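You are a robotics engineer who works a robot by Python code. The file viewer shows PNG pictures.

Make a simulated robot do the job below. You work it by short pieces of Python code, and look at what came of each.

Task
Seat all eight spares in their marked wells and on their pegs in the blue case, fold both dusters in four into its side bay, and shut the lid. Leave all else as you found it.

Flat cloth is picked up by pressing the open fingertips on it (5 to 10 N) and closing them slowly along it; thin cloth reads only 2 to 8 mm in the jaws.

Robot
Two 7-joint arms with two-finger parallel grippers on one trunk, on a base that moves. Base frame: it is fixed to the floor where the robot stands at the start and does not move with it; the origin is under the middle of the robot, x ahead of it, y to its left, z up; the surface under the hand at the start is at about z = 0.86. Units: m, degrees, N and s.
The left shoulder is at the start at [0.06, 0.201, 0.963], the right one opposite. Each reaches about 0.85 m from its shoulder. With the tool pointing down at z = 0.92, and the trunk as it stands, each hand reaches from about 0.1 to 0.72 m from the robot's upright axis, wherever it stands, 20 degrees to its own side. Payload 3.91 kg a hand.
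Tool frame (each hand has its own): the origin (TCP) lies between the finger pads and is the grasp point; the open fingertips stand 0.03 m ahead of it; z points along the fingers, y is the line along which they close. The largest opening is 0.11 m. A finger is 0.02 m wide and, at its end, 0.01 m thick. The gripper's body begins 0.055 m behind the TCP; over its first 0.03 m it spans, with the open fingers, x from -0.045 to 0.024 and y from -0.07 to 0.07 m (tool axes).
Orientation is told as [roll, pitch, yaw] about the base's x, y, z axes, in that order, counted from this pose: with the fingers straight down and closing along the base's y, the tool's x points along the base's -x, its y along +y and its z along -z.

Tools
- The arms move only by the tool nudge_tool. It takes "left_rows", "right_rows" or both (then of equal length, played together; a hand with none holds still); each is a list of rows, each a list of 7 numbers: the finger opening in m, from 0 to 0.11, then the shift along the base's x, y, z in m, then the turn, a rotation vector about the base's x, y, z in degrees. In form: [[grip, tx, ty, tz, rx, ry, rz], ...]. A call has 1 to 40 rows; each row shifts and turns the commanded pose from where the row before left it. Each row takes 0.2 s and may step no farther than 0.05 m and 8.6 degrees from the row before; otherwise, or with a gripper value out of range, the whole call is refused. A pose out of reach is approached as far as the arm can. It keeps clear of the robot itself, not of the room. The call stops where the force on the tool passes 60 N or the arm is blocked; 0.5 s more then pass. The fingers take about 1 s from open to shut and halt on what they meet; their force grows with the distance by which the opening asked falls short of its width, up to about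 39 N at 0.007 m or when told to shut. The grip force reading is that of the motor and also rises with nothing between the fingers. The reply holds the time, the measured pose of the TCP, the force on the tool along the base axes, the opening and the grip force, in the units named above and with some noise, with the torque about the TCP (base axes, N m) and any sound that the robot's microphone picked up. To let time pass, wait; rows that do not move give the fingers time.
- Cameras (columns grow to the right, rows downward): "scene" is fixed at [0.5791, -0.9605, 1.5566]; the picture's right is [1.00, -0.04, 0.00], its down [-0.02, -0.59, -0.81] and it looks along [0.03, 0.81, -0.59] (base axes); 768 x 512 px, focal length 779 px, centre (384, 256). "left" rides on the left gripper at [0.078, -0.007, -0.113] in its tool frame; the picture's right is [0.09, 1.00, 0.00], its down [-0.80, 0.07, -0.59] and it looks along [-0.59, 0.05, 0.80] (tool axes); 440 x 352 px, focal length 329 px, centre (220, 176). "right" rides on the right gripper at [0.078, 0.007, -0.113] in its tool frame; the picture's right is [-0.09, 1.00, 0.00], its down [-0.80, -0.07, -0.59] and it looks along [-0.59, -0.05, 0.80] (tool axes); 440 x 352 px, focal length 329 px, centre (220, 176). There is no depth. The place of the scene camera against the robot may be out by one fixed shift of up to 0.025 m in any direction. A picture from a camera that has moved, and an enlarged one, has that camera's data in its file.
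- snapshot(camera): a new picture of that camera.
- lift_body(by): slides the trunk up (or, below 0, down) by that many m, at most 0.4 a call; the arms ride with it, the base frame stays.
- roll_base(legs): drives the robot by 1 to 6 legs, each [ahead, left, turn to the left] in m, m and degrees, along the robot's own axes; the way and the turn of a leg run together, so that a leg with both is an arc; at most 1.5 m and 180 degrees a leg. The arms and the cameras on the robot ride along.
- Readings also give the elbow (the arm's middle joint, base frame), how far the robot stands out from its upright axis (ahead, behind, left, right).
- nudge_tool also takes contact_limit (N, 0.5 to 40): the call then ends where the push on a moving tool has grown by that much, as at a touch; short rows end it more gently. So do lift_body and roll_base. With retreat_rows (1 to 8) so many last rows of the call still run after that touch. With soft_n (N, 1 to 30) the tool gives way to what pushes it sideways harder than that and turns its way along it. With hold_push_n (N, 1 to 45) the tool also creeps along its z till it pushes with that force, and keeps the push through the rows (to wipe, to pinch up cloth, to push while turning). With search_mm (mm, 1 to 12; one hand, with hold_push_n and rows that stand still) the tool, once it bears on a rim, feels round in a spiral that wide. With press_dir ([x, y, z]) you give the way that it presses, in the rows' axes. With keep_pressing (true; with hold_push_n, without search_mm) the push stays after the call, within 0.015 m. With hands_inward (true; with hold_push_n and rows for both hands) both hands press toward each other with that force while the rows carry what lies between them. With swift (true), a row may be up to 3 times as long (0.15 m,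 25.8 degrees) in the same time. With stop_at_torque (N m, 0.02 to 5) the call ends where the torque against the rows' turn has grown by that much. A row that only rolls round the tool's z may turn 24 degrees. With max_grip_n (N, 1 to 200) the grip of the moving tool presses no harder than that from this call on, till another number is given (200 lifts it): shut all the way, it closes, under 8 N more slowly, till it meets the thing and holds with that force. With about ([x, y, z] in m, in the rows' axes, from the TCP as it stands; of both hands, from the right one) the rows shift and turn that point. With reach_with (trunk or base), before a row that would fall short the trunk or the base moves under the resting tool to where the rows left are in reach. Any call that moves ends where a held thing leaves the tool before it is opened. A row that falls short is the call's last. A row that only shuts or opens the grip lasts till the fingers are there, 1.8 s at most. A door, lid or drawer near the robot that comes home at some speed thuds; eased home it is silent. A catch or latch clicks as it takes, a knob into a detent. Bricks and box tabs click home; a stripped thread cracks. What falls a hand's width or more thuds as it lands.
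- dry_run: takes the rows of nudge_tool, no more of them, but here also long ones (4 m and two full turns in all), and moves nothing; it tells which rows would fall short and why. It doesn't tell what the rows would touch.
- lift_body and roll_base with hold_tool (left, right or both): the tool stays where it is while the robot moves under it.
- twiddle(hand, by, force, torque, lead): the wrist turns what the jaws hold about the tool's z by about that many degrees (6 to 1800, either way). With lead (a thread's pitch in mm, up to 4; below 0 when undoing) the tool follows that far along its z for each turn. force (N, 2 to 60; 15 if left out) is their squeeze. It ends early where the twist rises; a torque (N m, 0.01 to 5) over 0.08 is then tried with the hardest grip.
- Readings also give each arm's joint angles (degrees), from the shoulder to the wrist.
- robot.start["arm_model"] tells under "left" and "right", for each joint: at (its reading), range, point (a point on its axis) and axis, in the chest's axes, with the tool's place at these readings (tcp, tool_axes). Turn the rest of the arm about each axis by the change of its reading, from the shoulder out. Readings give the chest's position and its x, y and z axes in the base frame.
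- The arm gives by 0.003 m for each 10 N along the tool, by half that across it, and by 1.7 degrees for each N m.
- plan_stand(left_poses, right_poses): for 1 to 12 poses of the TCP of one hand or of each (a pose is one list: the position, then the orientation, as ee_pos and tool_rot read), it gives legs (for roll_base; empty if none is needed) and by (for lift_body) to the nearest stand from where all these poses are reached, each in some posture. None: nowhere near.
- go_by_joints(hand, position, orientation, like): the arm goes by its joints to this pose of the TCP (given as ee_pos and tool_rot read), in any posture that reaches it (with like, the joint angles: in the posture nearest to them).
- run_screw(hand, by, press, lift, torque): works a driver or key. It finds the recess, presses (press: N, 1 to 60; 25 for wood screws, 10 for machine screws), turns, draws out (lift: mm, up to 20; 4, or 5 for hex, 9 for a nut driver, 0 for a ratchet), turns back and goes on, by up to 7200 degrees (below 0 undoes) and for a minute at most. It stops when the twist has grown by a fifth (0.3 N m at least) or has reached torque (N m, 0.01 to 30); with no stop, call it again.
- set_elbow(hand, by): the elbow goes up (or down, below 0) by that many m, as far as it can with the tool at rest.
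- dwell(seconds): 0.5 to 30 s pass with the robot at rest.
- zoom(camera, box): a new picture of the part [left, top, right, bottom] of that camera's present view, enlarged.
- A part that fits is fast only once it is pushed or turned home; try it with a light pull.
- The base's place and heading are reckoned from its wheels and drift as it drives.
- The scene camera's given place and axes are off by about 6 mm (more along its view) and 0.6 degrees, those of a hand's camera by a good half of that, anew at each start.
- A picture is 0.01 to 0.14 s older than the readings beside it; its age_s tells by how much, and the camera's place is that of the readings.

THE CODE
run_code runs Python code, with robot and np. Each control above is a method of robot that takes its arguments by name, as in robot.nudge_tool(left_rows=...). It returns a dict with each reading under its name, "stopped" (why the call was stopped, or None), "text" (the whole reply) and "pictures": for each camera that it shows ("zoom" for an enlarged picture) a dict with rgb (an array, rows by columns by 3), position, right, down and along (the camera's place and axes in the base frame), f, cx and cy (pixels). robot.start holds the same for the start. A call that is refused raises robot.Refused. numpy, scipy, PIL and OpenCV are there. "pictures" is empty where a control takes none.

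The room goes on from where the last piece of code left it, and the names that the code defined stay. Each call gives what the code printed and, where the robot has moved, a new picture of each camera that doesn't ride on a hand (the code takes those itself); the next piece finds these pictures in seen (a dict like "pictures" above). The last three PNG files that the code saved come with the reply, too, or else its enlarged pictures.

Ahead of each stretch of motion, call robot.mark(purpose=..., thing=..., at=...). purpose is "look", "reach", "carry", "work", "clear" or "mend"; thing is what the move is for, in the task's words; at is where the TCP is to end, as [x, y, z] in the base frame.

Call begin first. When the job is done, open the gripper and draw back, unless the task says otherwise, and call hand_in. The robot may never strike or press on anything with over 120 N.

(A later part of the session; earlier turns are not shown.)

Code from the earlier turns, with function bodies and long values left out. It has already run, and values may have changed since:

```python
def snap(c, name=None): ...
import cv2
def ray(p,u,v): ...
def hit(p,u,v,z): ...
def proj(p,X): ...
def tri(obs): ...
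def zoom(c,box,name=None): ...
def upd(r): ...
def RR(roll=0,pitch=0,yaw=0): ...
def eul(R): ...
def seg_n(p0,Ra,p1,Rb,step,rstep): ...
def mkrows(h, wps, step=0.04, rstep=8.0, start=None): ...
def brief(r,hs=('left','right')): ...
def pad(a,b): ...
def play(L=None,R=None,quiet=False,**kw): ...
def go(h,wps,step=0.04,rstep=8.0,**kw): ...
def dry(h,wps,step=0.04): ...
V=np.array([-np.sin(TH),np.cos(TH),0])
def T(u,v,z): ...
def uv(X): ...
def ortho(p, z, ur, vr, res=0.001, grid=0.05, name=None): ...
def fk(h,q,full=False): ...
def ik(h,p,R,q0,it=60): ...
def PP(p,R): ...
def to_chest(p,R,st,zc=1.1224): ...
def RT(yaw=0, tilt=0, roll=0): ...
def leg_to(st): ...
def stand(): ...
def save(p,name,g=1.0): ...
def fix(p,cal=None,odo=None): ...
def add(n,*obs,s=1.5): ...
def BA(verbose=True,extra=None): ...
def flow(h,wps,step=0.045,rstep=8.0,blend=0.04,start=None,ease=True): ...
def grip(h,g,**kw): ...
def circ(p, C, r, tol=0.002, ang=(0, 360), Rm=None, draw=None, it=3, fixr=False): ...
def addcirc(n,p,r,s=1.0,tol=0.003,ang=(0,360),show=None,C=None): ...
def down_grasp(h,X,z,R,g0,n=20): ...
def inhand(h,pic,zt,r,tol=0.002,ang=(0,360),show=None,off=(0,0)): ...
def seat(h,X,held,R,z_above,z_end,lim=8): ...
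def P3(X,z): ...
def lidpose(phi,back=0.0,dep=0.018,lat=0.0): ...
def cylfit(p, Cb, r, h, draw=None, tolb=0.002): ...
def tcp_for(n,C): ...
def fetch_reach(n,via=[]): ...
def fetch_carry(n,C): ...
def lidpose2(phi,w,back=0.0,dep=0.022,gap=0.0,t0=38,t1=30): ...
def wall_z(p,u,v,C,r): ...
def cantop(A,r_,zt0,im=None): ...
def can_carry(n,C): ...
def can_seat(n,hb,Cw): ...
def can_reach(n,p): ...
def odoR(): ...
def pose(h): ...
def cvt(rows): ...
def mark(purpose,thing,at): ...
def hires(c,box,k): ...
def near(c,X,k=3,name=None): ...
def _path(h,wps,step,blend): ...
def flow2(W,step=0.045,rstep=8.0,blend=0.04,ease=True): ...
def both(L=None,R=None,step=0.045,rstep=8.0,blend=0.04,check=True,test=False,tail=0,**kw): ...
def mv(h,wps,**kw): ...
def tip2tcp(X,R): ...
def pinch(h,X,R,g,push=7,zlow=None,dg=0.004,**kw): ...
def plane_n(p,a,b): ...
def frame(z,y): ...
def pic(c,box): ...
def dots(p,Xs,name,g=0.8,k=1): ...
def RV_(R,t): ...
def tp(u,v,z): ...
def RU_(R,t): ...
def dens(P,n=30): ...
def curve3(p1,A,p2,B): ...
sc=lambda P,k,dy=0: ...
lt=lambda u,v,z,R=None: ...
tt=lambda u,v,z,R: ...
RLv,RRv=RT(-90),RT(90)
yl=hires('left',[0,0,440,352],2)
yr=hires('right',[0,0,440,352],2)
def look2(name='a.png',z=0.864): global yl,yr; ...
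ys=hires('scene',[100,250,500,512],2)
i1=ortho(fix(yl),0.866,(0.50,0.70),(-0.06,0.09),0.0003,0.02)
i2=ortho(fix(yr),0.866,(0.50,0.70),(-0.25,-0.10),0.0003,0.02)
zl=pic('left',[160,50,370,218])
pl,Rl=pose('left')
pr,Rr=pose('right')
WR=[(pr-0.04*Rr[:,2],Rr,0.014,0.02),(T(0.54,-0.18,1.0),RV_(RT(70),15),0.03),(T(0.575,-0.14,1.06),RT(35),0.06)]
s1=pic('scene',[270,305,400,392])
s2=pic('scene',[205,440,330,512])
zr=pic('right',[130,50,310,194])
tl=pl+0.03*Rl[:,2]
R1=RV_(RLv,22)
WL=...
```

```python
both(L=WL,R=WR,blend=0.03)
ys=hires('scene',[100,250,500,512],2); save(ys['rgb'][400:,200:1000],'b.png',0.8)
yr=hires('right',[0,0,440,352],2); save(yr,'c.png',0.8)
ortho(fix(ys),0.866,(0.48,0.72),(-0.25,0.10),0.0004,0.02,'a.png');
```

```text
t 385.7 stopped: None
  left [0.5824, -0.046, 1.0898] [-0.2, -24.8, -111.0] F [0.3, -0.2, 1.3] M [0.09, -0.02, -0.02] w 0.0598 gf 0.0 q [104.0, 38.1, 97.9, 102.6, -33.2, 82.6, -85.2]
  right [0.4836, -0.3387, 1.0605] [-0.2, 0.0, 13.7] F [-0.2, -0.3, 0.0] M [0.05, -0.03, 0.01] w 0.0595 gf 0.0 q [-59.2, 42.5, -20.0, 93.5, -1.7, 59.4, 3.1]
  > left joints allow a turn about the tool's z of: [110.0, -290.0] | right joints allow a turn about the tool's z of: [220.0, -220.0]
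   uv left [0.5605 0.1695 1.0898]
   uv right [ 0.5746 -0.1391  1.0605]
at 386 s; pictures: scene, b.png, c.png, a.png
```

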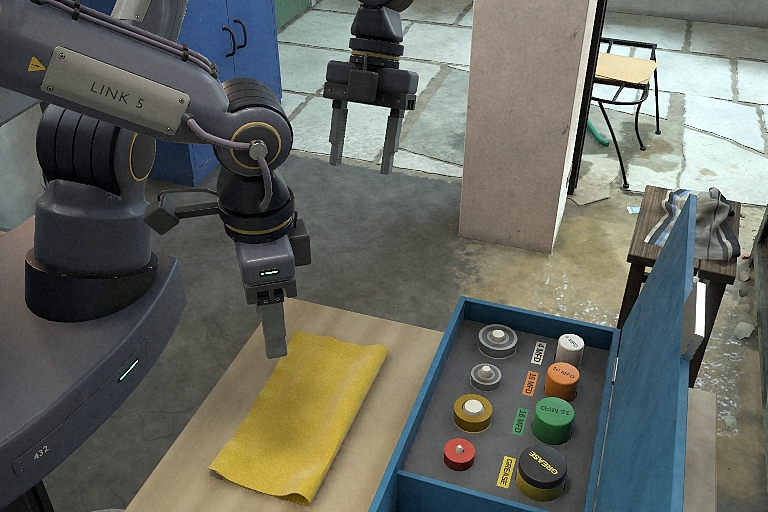

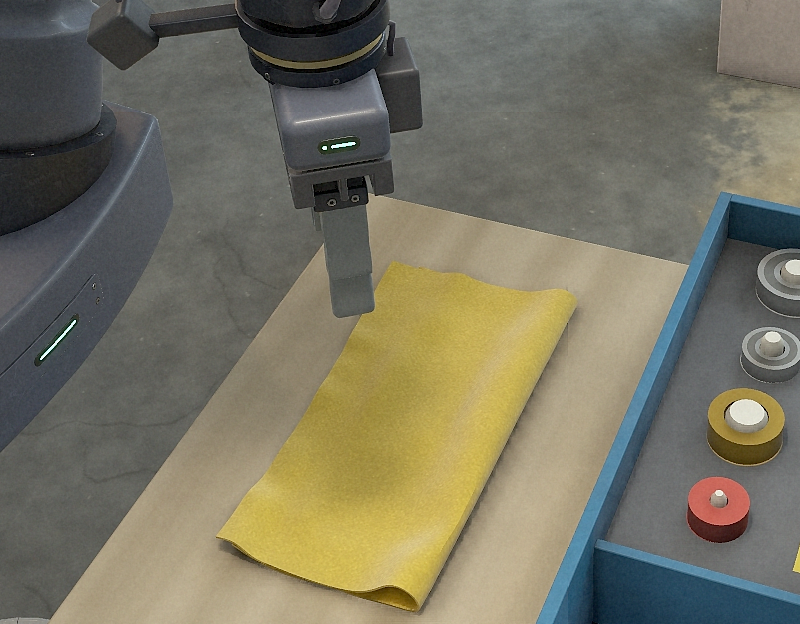

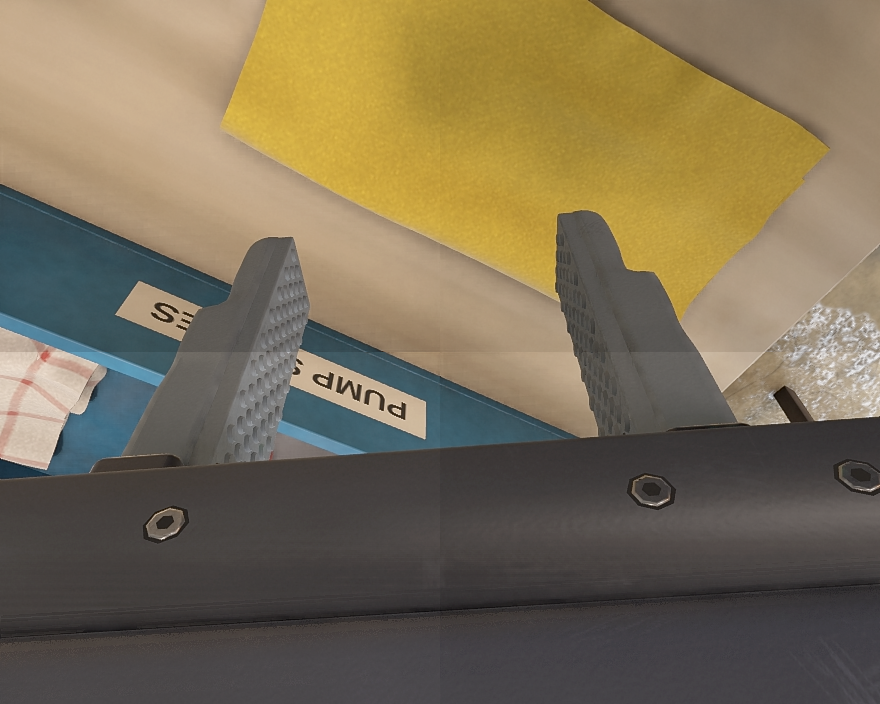

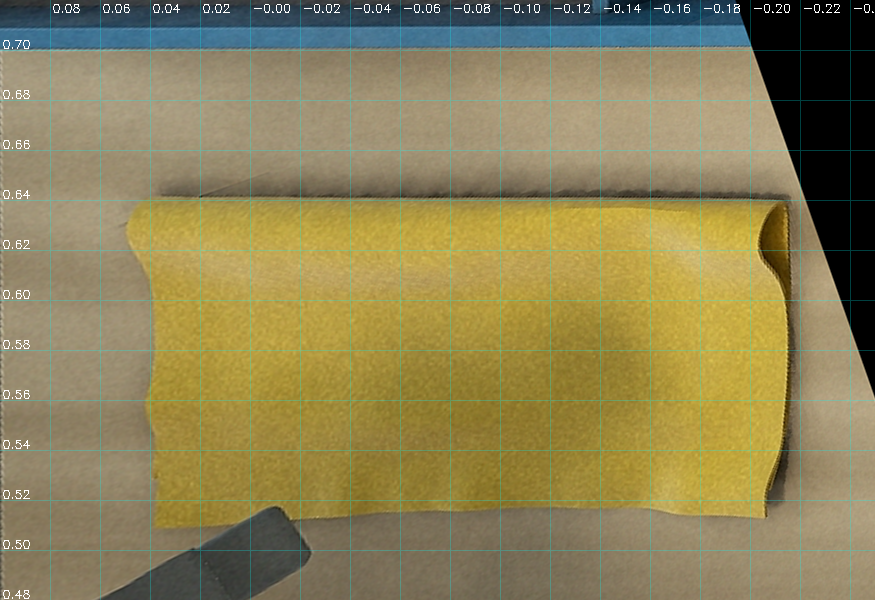

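```python
X=T(0.580,-0.088,0.864); R0=RT(0); p=tip2tcp(X,R0)
mark('reach','yellow duster',p)
mv('right',[(p+[0,0,0.03],R0,0.046)])
pinch('right',X,R0,0.046,push=8,zlow=0.886)
a=hires('right',[0,0,440,352],2); save(a,'a.png',0.9)
s=pic('scene',[180,320,440,512]); save(s,'b.png',0.9)
```

```text
t 387.1 stopped: None
  right [0.5065, -0.2935, 0.9233] [0.0, -0.1, 0.4] F [0.2, -0.2, -0.3] M [0.03, 0.04, 0.01] w 0.0456 gf 0.0 q [-58.4, 62.6, -18.7, 90.7, 4.5, 43.0, 16.3]
  > right joints allow a turn about the tool's z of: [190.0, -230.0]
   uv right [ 0.5796 -0.0887  0.9233]
t 389.2 stopped: stopped in row 6 (right hand): the force on the tool changed by as much as was asked; the commanded pose now lies on the row's line, as far along as the tool got
  right [0.508, -0.2935, 0.8921] [0.0, -0.2, 0.5] F [0.1, -0.9, 2.6] M [0.04, -0.05, 0.0] w 0.0456 gf 0.0 q [-56.9, 66.5, -17.9, 90.2, 4.7, 39.3, 16.1]
  > right joints allow a turn about the tool's z of: [190.0, -230.0] | stopped in row 6 (right hand): the force on the tool changed by as much as was asked; the commanded pose now lies on the row's line, as far along as the tool got
   uv right [ 0.581  -0.0881  0.8921]
t 393.5 stopped: None
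  right [0.5079, -0.2931, 0.8919] [0.0, 0.0, 0.5] F [0.7, -0.1, 6.6] M [0.05, -0.04, -0.02] w 0.0027 gf 38.7 q [-56.8, 66.6, -17.8, 90.0, 4.6, 39.5, 16.1]
  > right joints allow a turn about the tool's z of: [190.0, -230.0]
   uv [ 0.5807 -0.0878  0.8919]
at 394 s; pictures: scene, a.png, b.png
```

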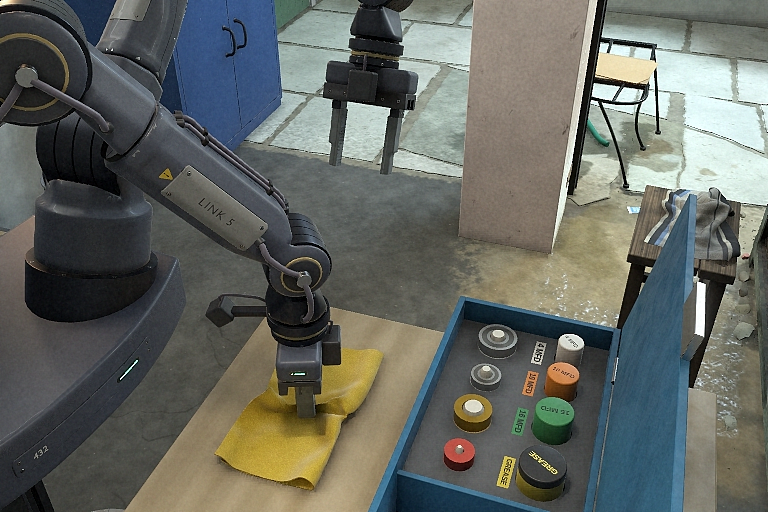

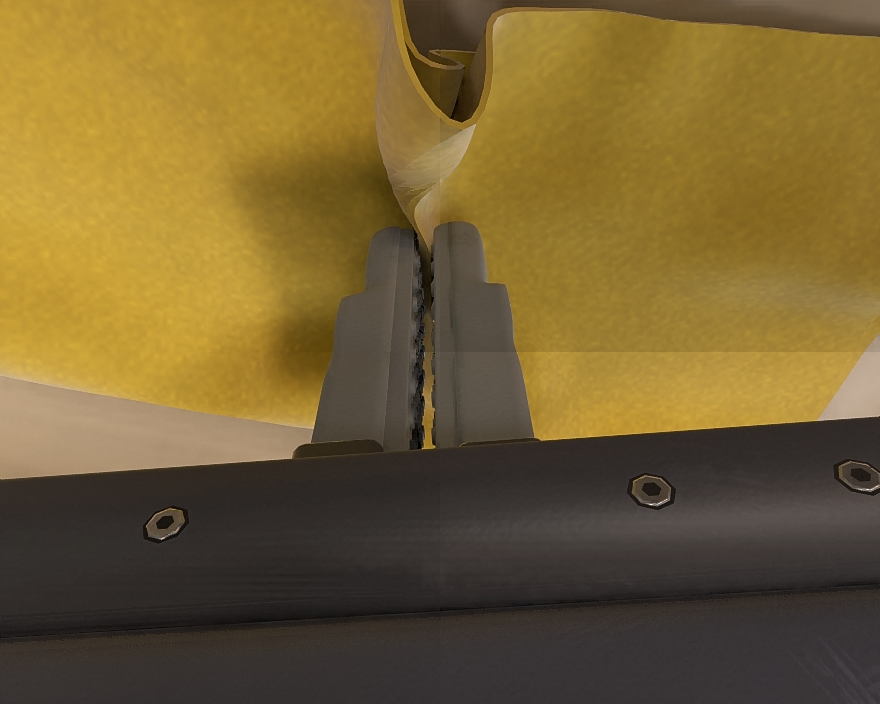

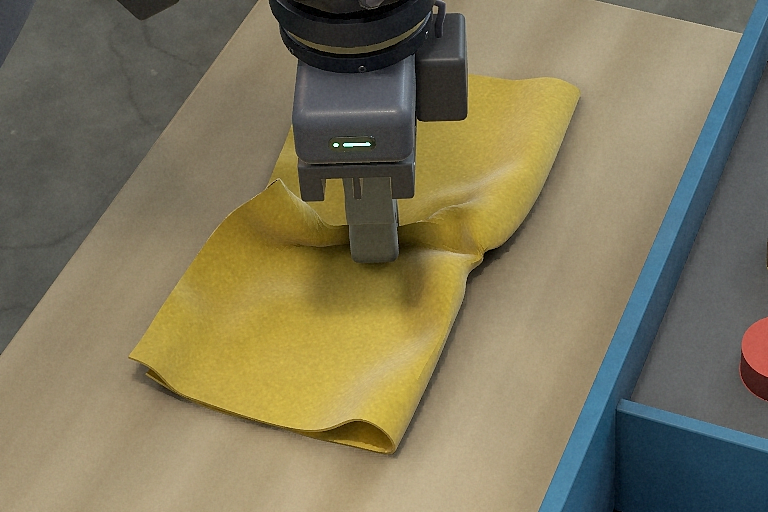

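```python
p,R=pose('right')
mark('work','yellow duster',P3(p,1.03))
mv('right',[(P3(p,0.95),R0,0.0,0.012)],tail=1)
a=hires('right',[0,0,440,352],2); save(a,'a.png',0.9)
s=pic('scene',[180,320,440,512]); save(s,'b.png',0.9)
l=hires('left',[0,0,440,352],2); save(l,'c.png',0.9)
```

```text
t 395.1 stopped: None
  right [0.5082, -0.2932, 0.9469] [0.0, 0.1, 0.6] F [-0.1, -0.1, -0.4] M [0.03, -0.01, 0.0] w 0.0027 gf 39.2 q [-58.8, 60.1, -18.7, 89.8, 3.6, 46.5, 16.8]
  > right joints allow a turn about the tool's z of: [190.0, -230.0]
   uv right [ 0.581  -0.0878  0.9469]
at 395 s; pictures: scene, a.png, b.png, c.png
```

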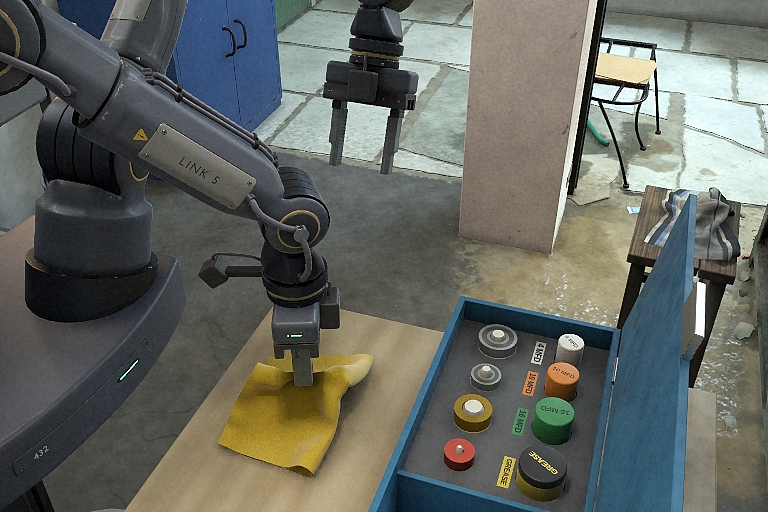

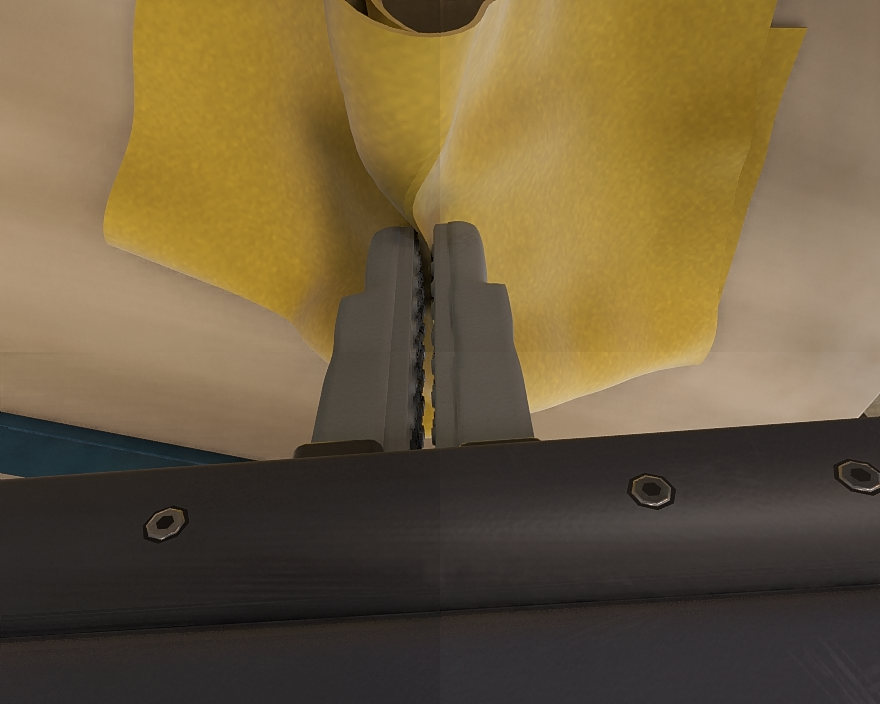

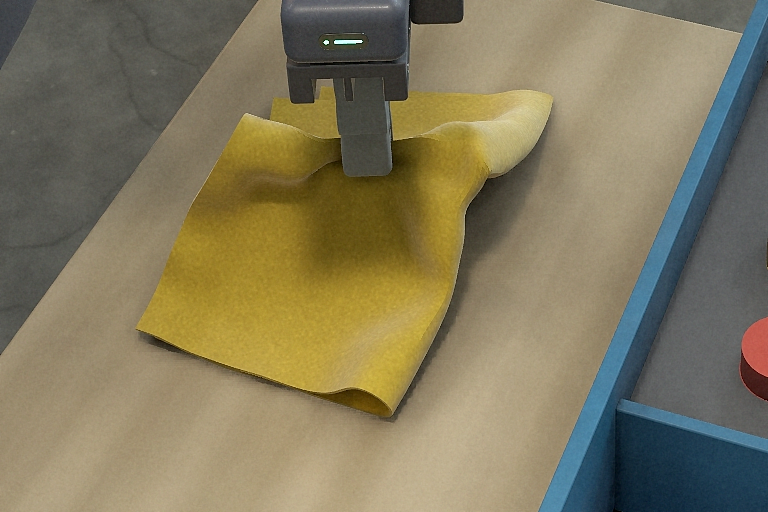

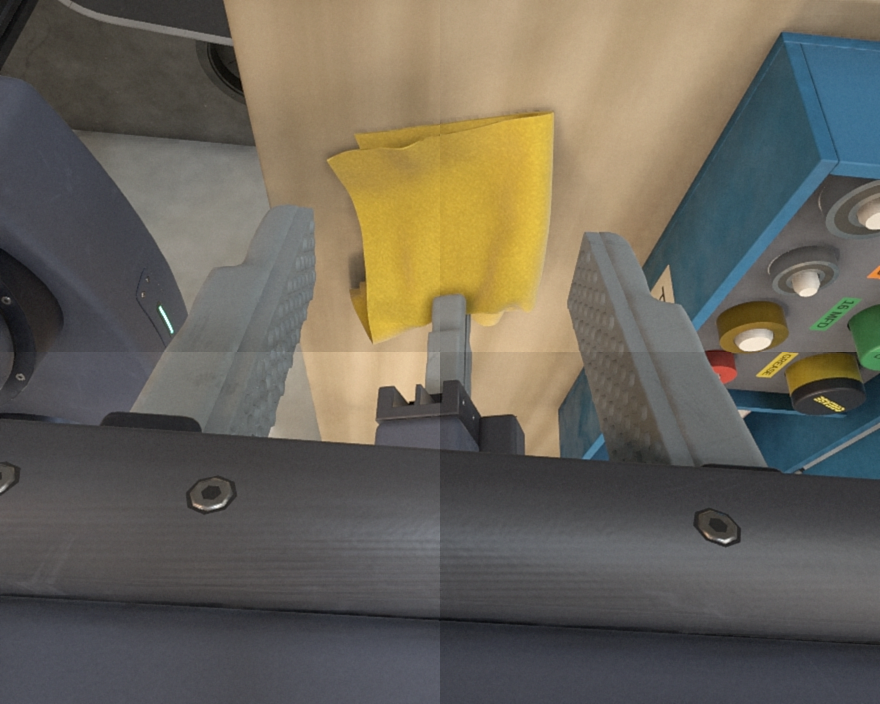

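```python
mv('right',[(P3(p,1.035),R0,0.0,0.016)],tail=2)
a=hires('right',[0,0,440,352],2); save(a,'a.png',0.9)
s=pic('scene',[180,280,440,472]); save(s,'b.png',0.9)
l=hires('left',[0,0,440,352],2); save(l,'c.png',0.9)
```

```text
t 397.1 stopped: None
  right [0.5078, -0.293, 1.0353] [0.0, 0.1, 0.6] F [0.0, -0.3, -0.1] M [0.06, 0.01, -0.02] w 0.0027 gf 39.1 q [-61.4, 51.1, -19.7, 86.4, 1.9, 59.1, 18.1]
  > right joints allow a turn about the tool's z of: [190.0, -230.0]
   uv right [ 0.5806 -0.0877  1.0353]
at 398 s; pictures: scene, a.png, b.png, c.png
```

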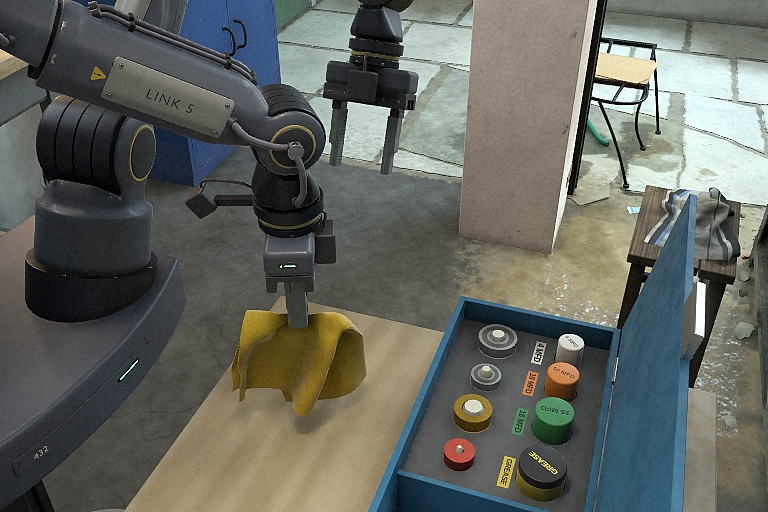

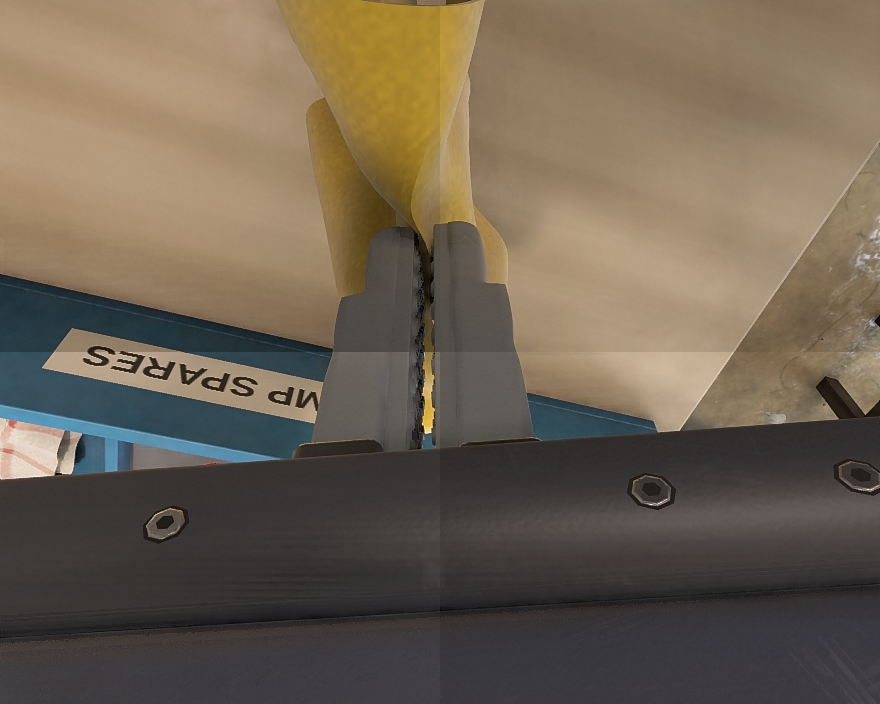

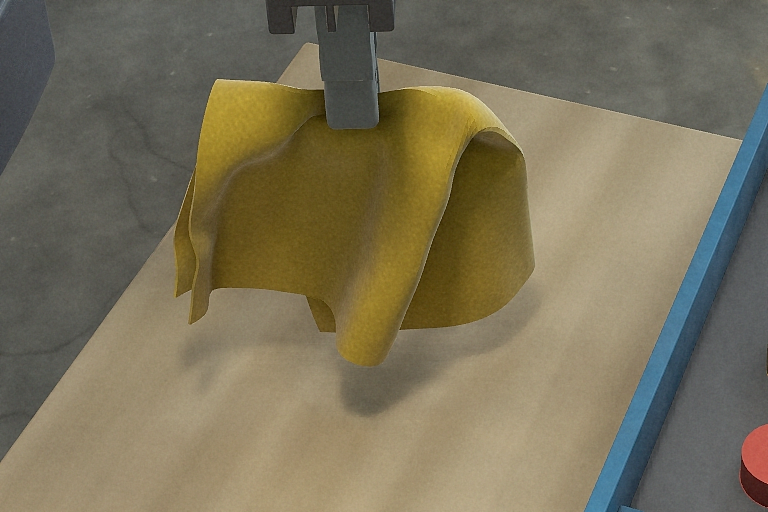

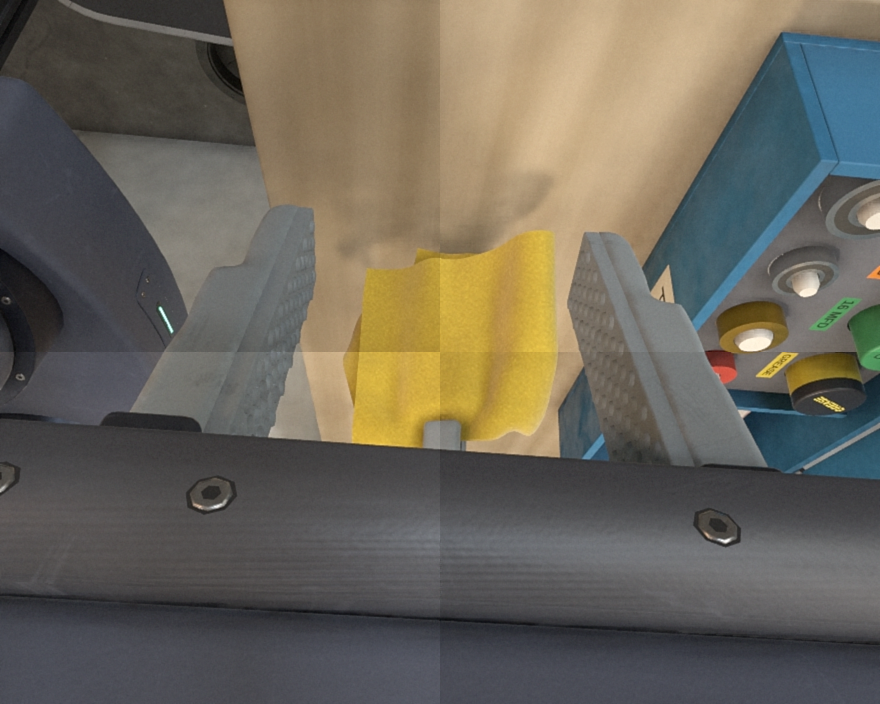

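```python
s=pic('scene',[220,295,385,425]); save(s,'b.png',0.6); sy=s
l=pic('left',[160,100,300,230]); save(cv2.resize(l['rgb'],None,fx=2,fy=2,interpolation=cv2.INTER_CUBIC),'c.png',1.3); ly=l
a=pic('right',[120,0,280,128]); save(cv2.resize(a['rgb'],None,fx=2,fy=2,interpolation=cv2.INTER_CUBIC),'a.png',0.9); ry=a
```

```text
at 400 s; pictures: b.png, c.png, a.png
```

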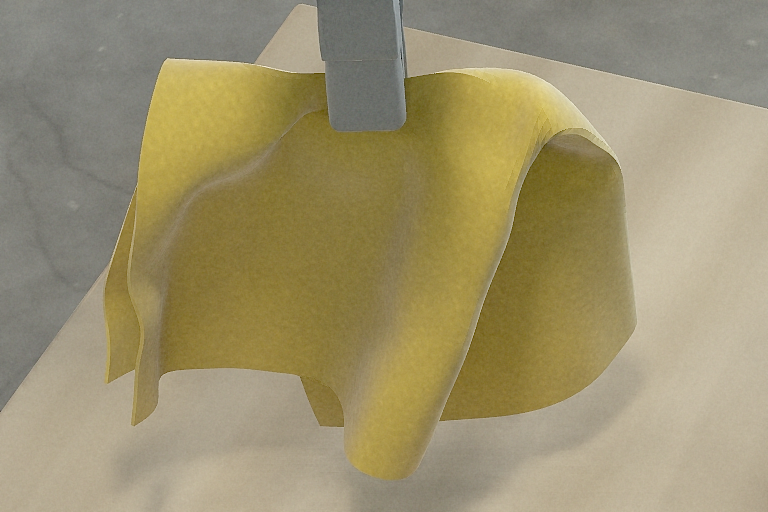

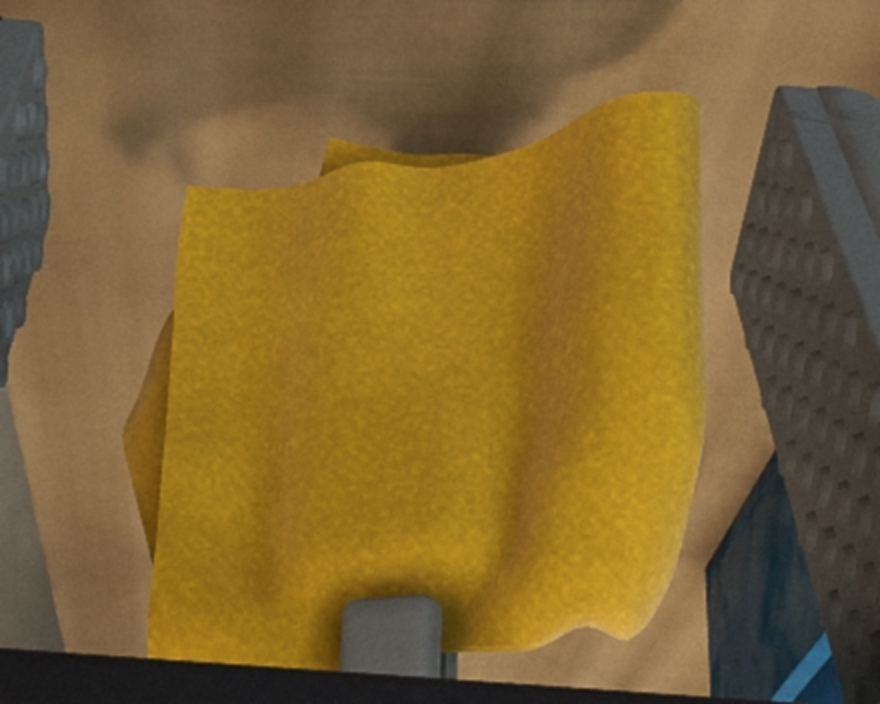

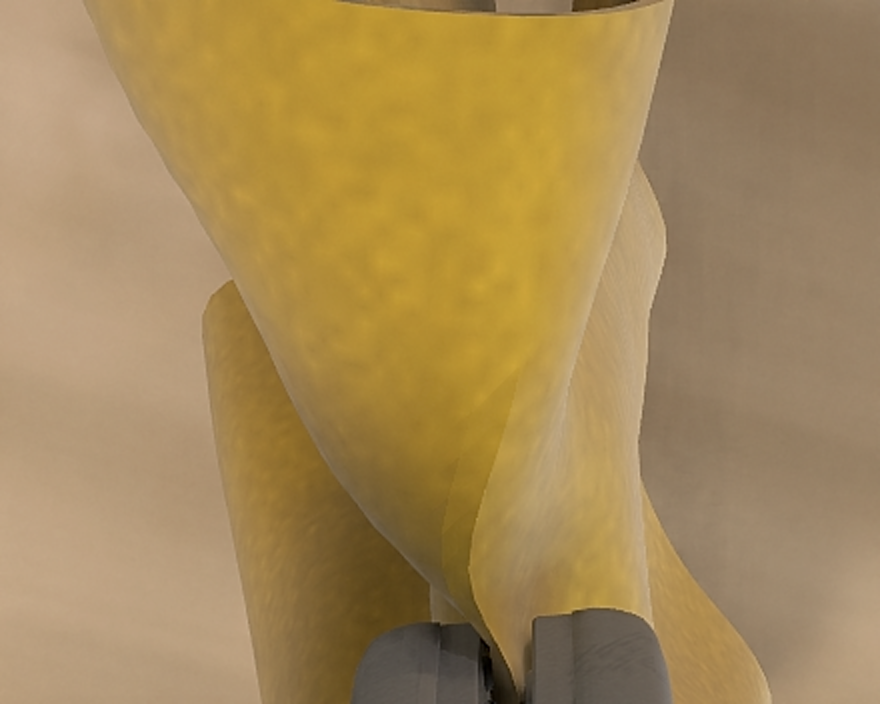

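```python
for n,o in dict(outer_pv=[(fix(sy),107,384),(fix(ly),94,93)],inner=[(fix(sy),320,426),(fix(ly),164.5,69)],fold_pv=[(fix(sy),636,328),(fix(ly),345,48)],fold_mv=[(fix(sy),385,480),(fix(ry),106,147)],crest_fold=[(fix(sy),612,152),(fix(ly),314,319)],crest_hem=[(fix(sy),167,60),(fix(ry),270,7)]).items():
    X=tri(o); print(n,uv(X[0]),X[1])
o,d=ray(fix(sy),133,427)
for zz in [0.89,0.90,0.91]: print(uv(o+d*(zz-o[2])/d[2]))
```

```text
outer_pv [ 0.5085 -0.1106  0.8848] [array([41.7, 15.6]), array([-24.1,   8.6])]
inner [ 0.5565 -0.0926  0.872 ] [array([0.6, 0.2]), array([-0.4,  0.1])]
fold_pv [ 0.6392 -0.0392  0.8911] [array([-3.2, -0.2]), array([ 2.2, -0.3])]
fold_mv [ 0.5912 -0.1264  0.8934] [array([-11.7,   5. ]), array([ 6.3, 13.1])]
crest_fold [ 0.6413 -0.0852  1.0047] [array([-37.3,  -5.6]), array([23.3, -3.5])]
crest_hem [ 0.5256 -0.1022  1.0171] [array([-1.2,  0.4]), array([1. , 2.8])]
[ 0.5123 -0.1264  0.89  ]
[ 0.5178 -0.1345  0.9   ]
[ 0.5234 -0.1426  0.91  ]
at 400 s; pictures: none, as the robot has not moved
```

```python
WR=[tt(0.58,-0.115,1.04,RT(45,15)),tt(0.58,-0.15,1.06,RT(90,45))]
RL=RT(-90,45)
WL=[(tip2tcp(T(0.57,0.06,1.10),RT(-90,36)),RT(-90,36),0.11),(tip2tcp(T(0.58,-0.02,1.125),RL),RL,0.11)]
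both(L=WL,R=WR,test=True)
mark('mend','yellow duster',WR[-1][0])
both(L=WL,R=WR,rstep=6,tail=3)
s=pic('scene',[170,230,430,430]); save(s,'b.png',0.7); sy=s
ly=hires('left',[0,0,440,352],2); save(ly,'c.png',0.9)
ry=hires('right',[0,0,440,352],2); save(ry,'a.png',0.9)
```

```text
12 every row is in reach
t 403.4 stopped: None
  left [0.5395, -0.2101, 1.1466] [-0.1, -44.7, -111.0] F [0.8, -0.3, 2.1] M [0.2, -0.04, -0.08] w 0.1098 gf 0.1 q [89.3, 38.1, 100.8, 109.7, -15.3, 69.2, -69.6]
  right [0.4771, -0.3711, 1.0811] [0.7, -45.1, 68.2] F [0.4, -0.4, -0.3] M [0.05, 0.05, 0.02] w 0.0026 gf 38.7 q [-1.3, 30.8, 26.4, 111.1, 19.5, 36.1, -86.2]
  > left joints allow a turn about the tool's z of: [150.0, -280.0] | right joints allow a turn about the tool's z of: [290.0, -150.0]
   uv left [0.5801 0.001  1.1466]
   uv right [ 0.5803 -0.1716  1.0811]
at 404 s; pictures: scene, b.png, c.png, a.png
```

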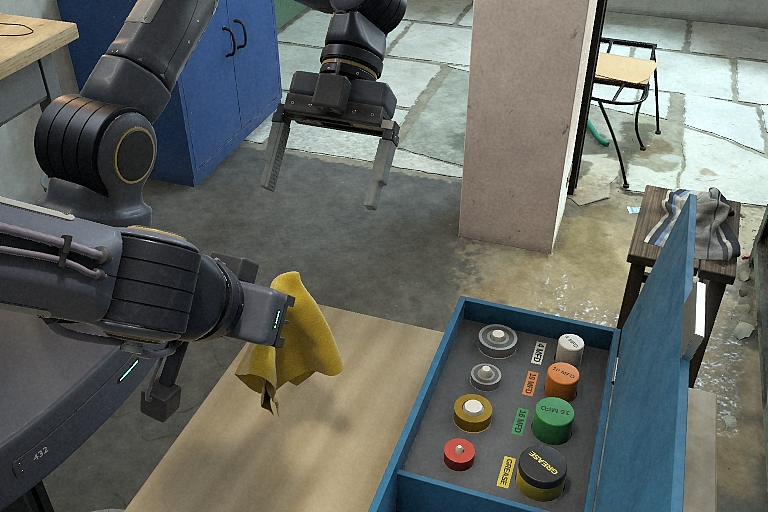

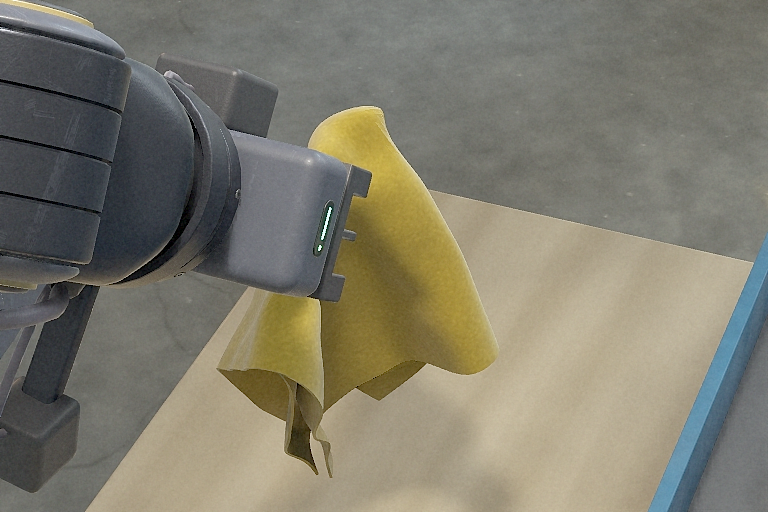

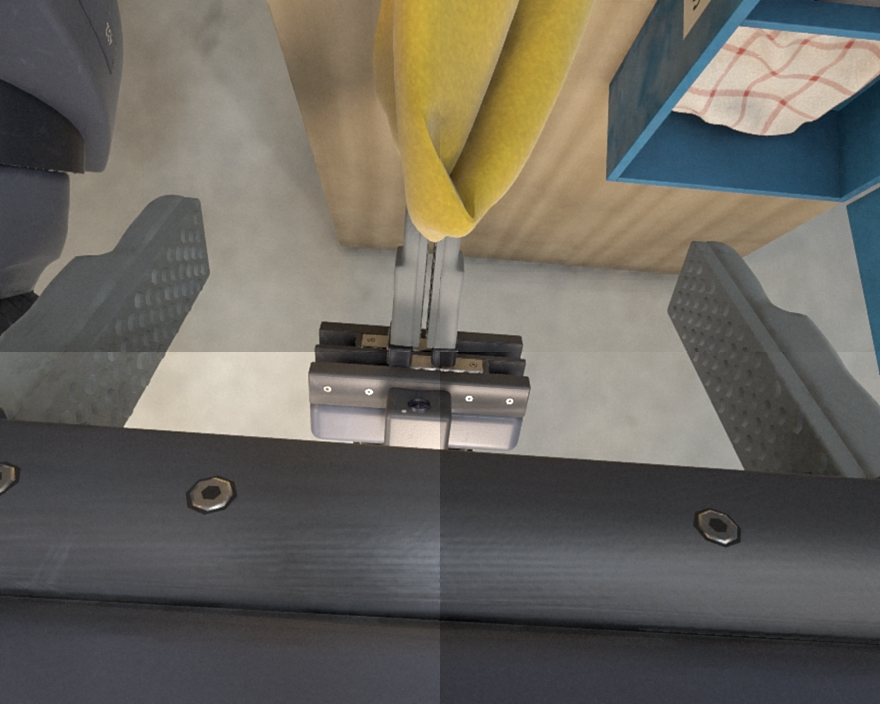

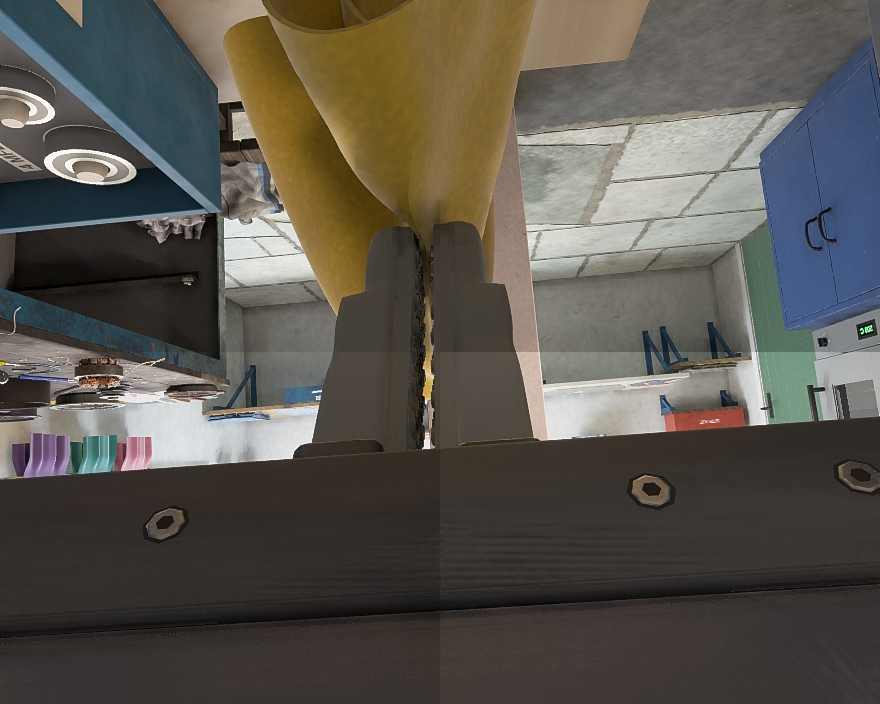

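```python
s=pic('scene',[228,335,356,420]); save(s,'b.png',0.6); sy2=s
l=pic('left',[150,0,310,128]); save(cv2.resize(l['rgb'],None,fx=2,fy=2,interpolation=cv2.INTER_CUBIC),'c.png',1.1); ly2=l
a=pic('right',[100,0,280,144]); save(cv2.resize(a['rgb'],None,fx=2,fy=2,interpolation=cv2.INTER_CUBIC),'a.png',0.6); ry2=a
```

```text
at 404 s; pictures: b.png, c.png, a.png
```

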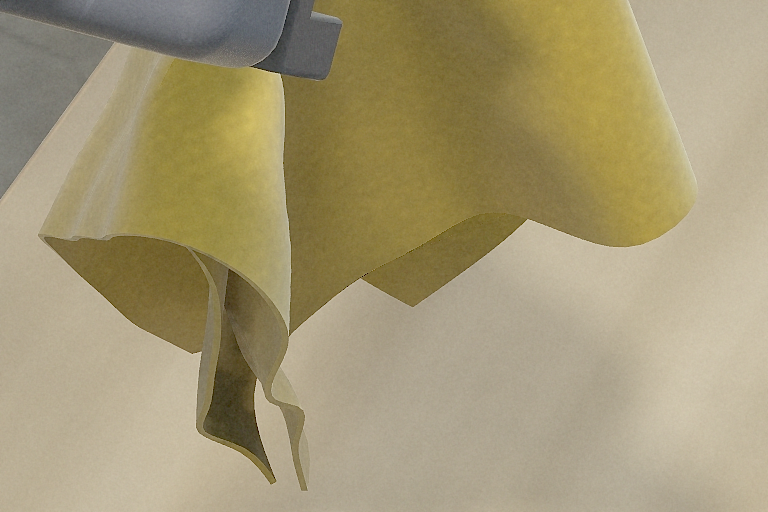

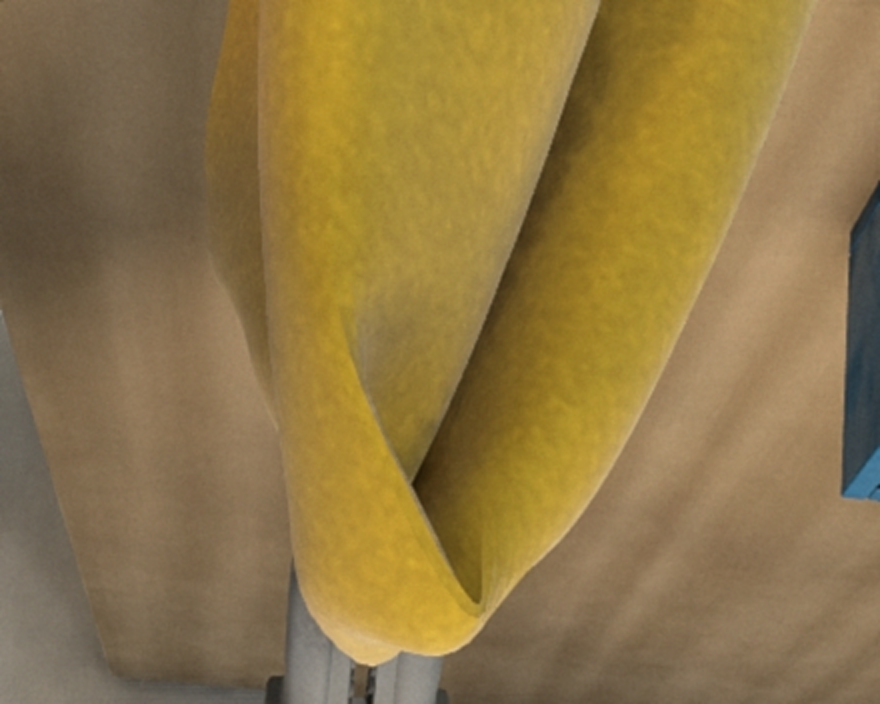

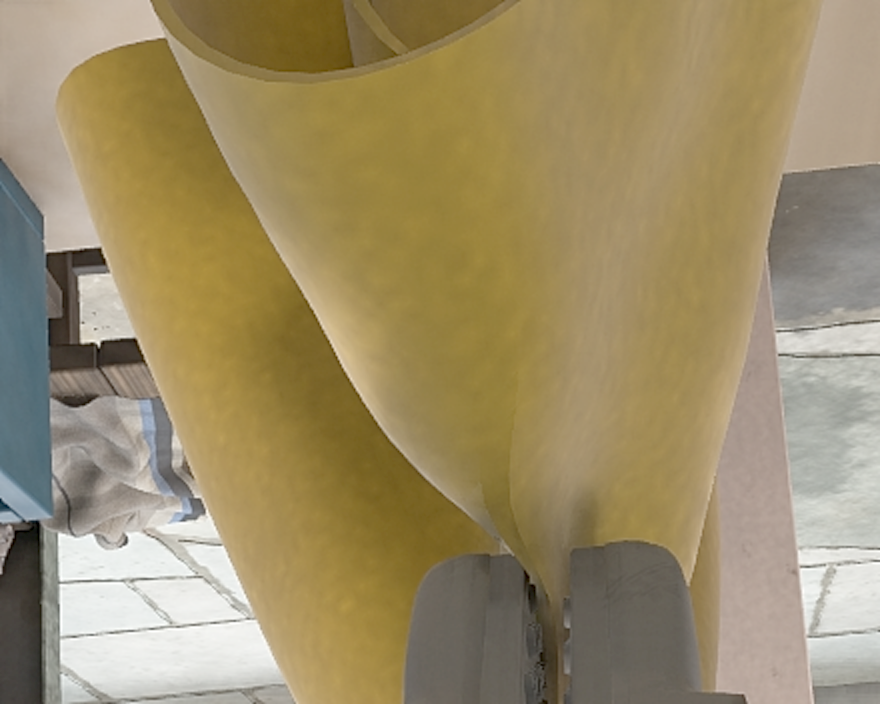

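```python
RL=RT(-90,35)
mark('mend','yellow duster',T(0.59,-0.08,1.07))
mv('left',[(tip2tcp(T(0.585,-0.025,1.075),RL),RL,0.11)],step=0.03,tail=1)
ly=hires('left',[0,0,440,352],2); save(ly,'c.png',1.0)
l=pic('left',[130,0,350,176]); save(cv2.resize(l['rgb'],None,fx=2,fy=2,interpolation=cv2.INTER_CUBIC),'a.png',1.1); ly2=l
s=pic('scene',[215,260,380,425]); save(s,'b.png',0.6); sy2=s
```

```text
t 404.9 stopped: None
  left [0.5404, -0.2194, 1.0997] [0.4, -35.2, -111.7] F [0.5, -0.4, 1.7] M [0.16, -0.03, -0.05] w 0.1098 gf 0.1 q [82.8, 34.2, 92.2, 113.7, -22.4, 63.3, -67.9]
  > left joints allow a turn about the tool's z of: [150.0, -270.0]
   uv left [ 0.5843 -0.0073  1.0997]
at 405 s; pictures: scene, c.png, a.png, b.png
```

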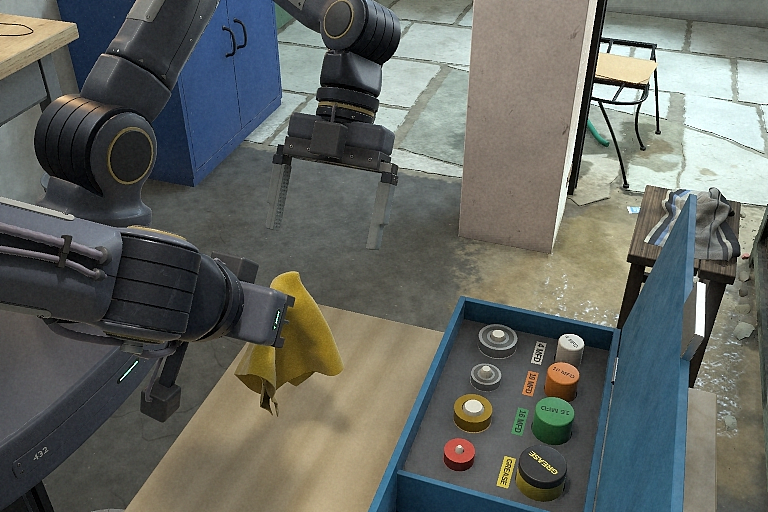

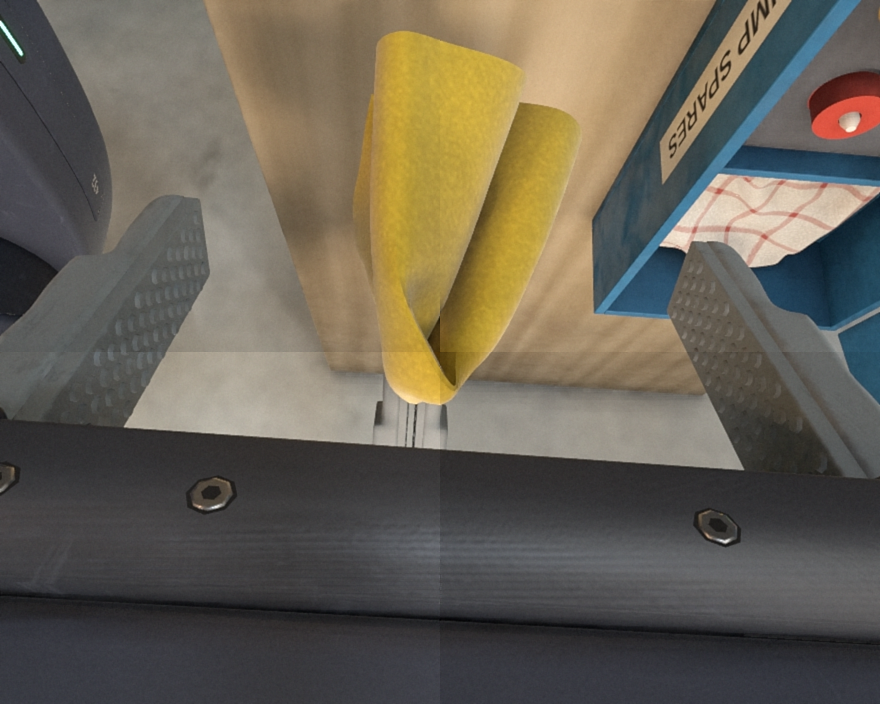

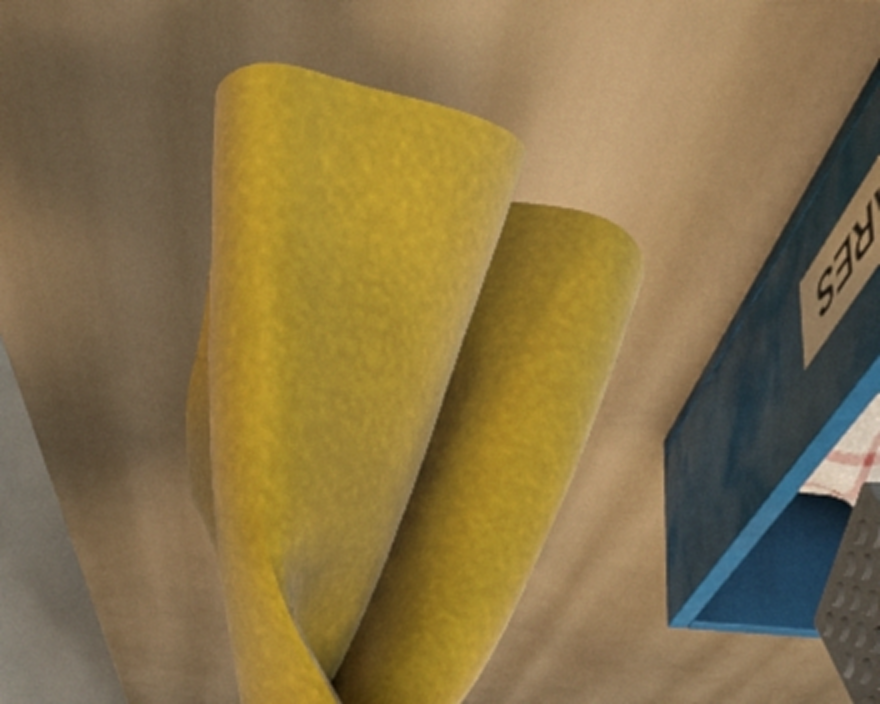

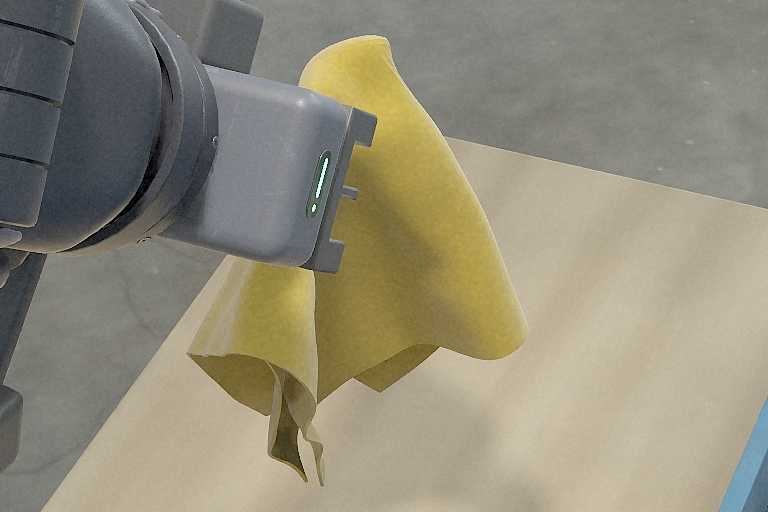

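```python
Xa=tri([(fix(sy2),385,38),(fix(ly),455,392)]); print('apex',uv(Xa[0]),Xa[1]); AP=Xa[0]
X=tri([(fix(sy2),525,335),(fix(ly2),320,125)]); print('near fold end',uv(X[0]),X[1],np.linalg.norm(X[0]-AP))
def onsph(p,x,y,C,r):
    o,d=ray(p,x,y); b=(C-o)@d; q=r*r-np.linalg.norm(C-o)**2+b*b
    return [uv(o+(b+s*np.sqrt(max(q,0)))*d) for s in (-1,1)]
for n,P in dict(stray=(380,392),near_out=(323,486),near_in=(306,482),far_out=(267,415)).items():
    print(n,[onsph(fix(sy2),*P,AP,r)[0] for r in (0.165,0.175,0.185)])
for n,P in dict(crease=(240,68),bend=(520,145),mid=(380,92)).items():
    print(n,[onsph(fix(ly2),P[0]/2,P[1]/2,AP,r) for r in (0.122,0.128)])
```

```text
apex [ 0.5933 -0.1031  1.0868] [array([2.3, 0.9]), array([-2.3,  0.8])]
near fold end [ 0.6399 -0.1074  0.971 ] [array([0.7, 0. ]), array([-0.6,  0.1])] 0.12493884104966663
stray [array([ 0.6601, -0.2539,  1.0899]), array([ 0.6647, -0.2623,  1.0996]), array([ 0.6691, -0.2704,  1.1087])]
near_out [array([ 0.6403, -0.2564,  1.0479]), array([ 0.647 , -0.2678,  1.0621]), array([ 0.653 , -0.2777,  1.0746])]
near_in [array([ 0.6359, -0.2581,  1.0498]), array([ 0.6428, -0.2694,  1.0638]), array([ 0.6488, -0.2792,  1.0762])]
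far_out [array([ 0.6297, -0.2639,  1.0804]), array([ 0.6354, -0.2729,  1.0911]), array([ 0.6408, -0.2813,  1.1011])]
crease [[array([0.5674, 0.0081, 1.0438]), array([ 0.5607, -0.0635,  0.9761])], [array([0.5683, 0.0178, 1.053 ]), array([ 0.5598, -0.0732,  0.9669])]]
bend [[array([0.5942, 0.015 , 1.0562]), array([ 0.6115, -0.085 ,  0.9675])], [array([0.5929, 0.0227, 1.063 ]), array([ 0.6129, -0.0926,  0.9607])]]
mid [[array([0.5812, 0.0123, 1.0491]), array([ 0.5846, -0.0739,  0.9686])], [array([0.5808, 0.0208, 1.057 ]), array([ 0.5849, -0.0824,  0.9607])]]
at 405 s; pictures: none, as the robot has not moved
```

```python
for n,P in dict(stray=(380,392),near_out=(323,486),near_in=(306,482),far_out=(267,415),hemcrest=(190,354)).items():
    print(n,[onsph(fix(sy2),*P,AP,r)[1] for r in ((0.165,0.175,0.185) if n!='hemcrest' else (0.125,0.135))])
print(uv(fix(sy2)['position']))
```

```text
stray [array([ 0.58  , -0.107 ,  0.9224]), array([ 0.5754, -0.0986,  0.9128]), array([ 0.571 , -0.0905,  0.9036])]
near_out [array([ 0.5858, -0.1652,  0.9341]), array([ 0.579 , -0.1539,  0.9199]), array([ 0.5731, -0.1439,  0.9075])]
near_in [array([ 0.5798, -0.1662,  0.9349]), array([ 0.573 , -0.1549,  0.9209]), array([ 0.5669, -0.1451,  0.9085])]
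far_out [array([ 0.5506, -0.139 ,  0.9315]), array([ 0.5449, -0.13  ,  0.9208]), array([ 0.5396, -0.1216,  0.9107])]
hemcrest [array([ 0.5482, -0.177 ,  0.9966]), array([ 0.5375, -0.1613,  0.9785])]
[ 0.8889 -0.6729  1.5681]
at 405 s; pictures: none, as the robot has not moved
```

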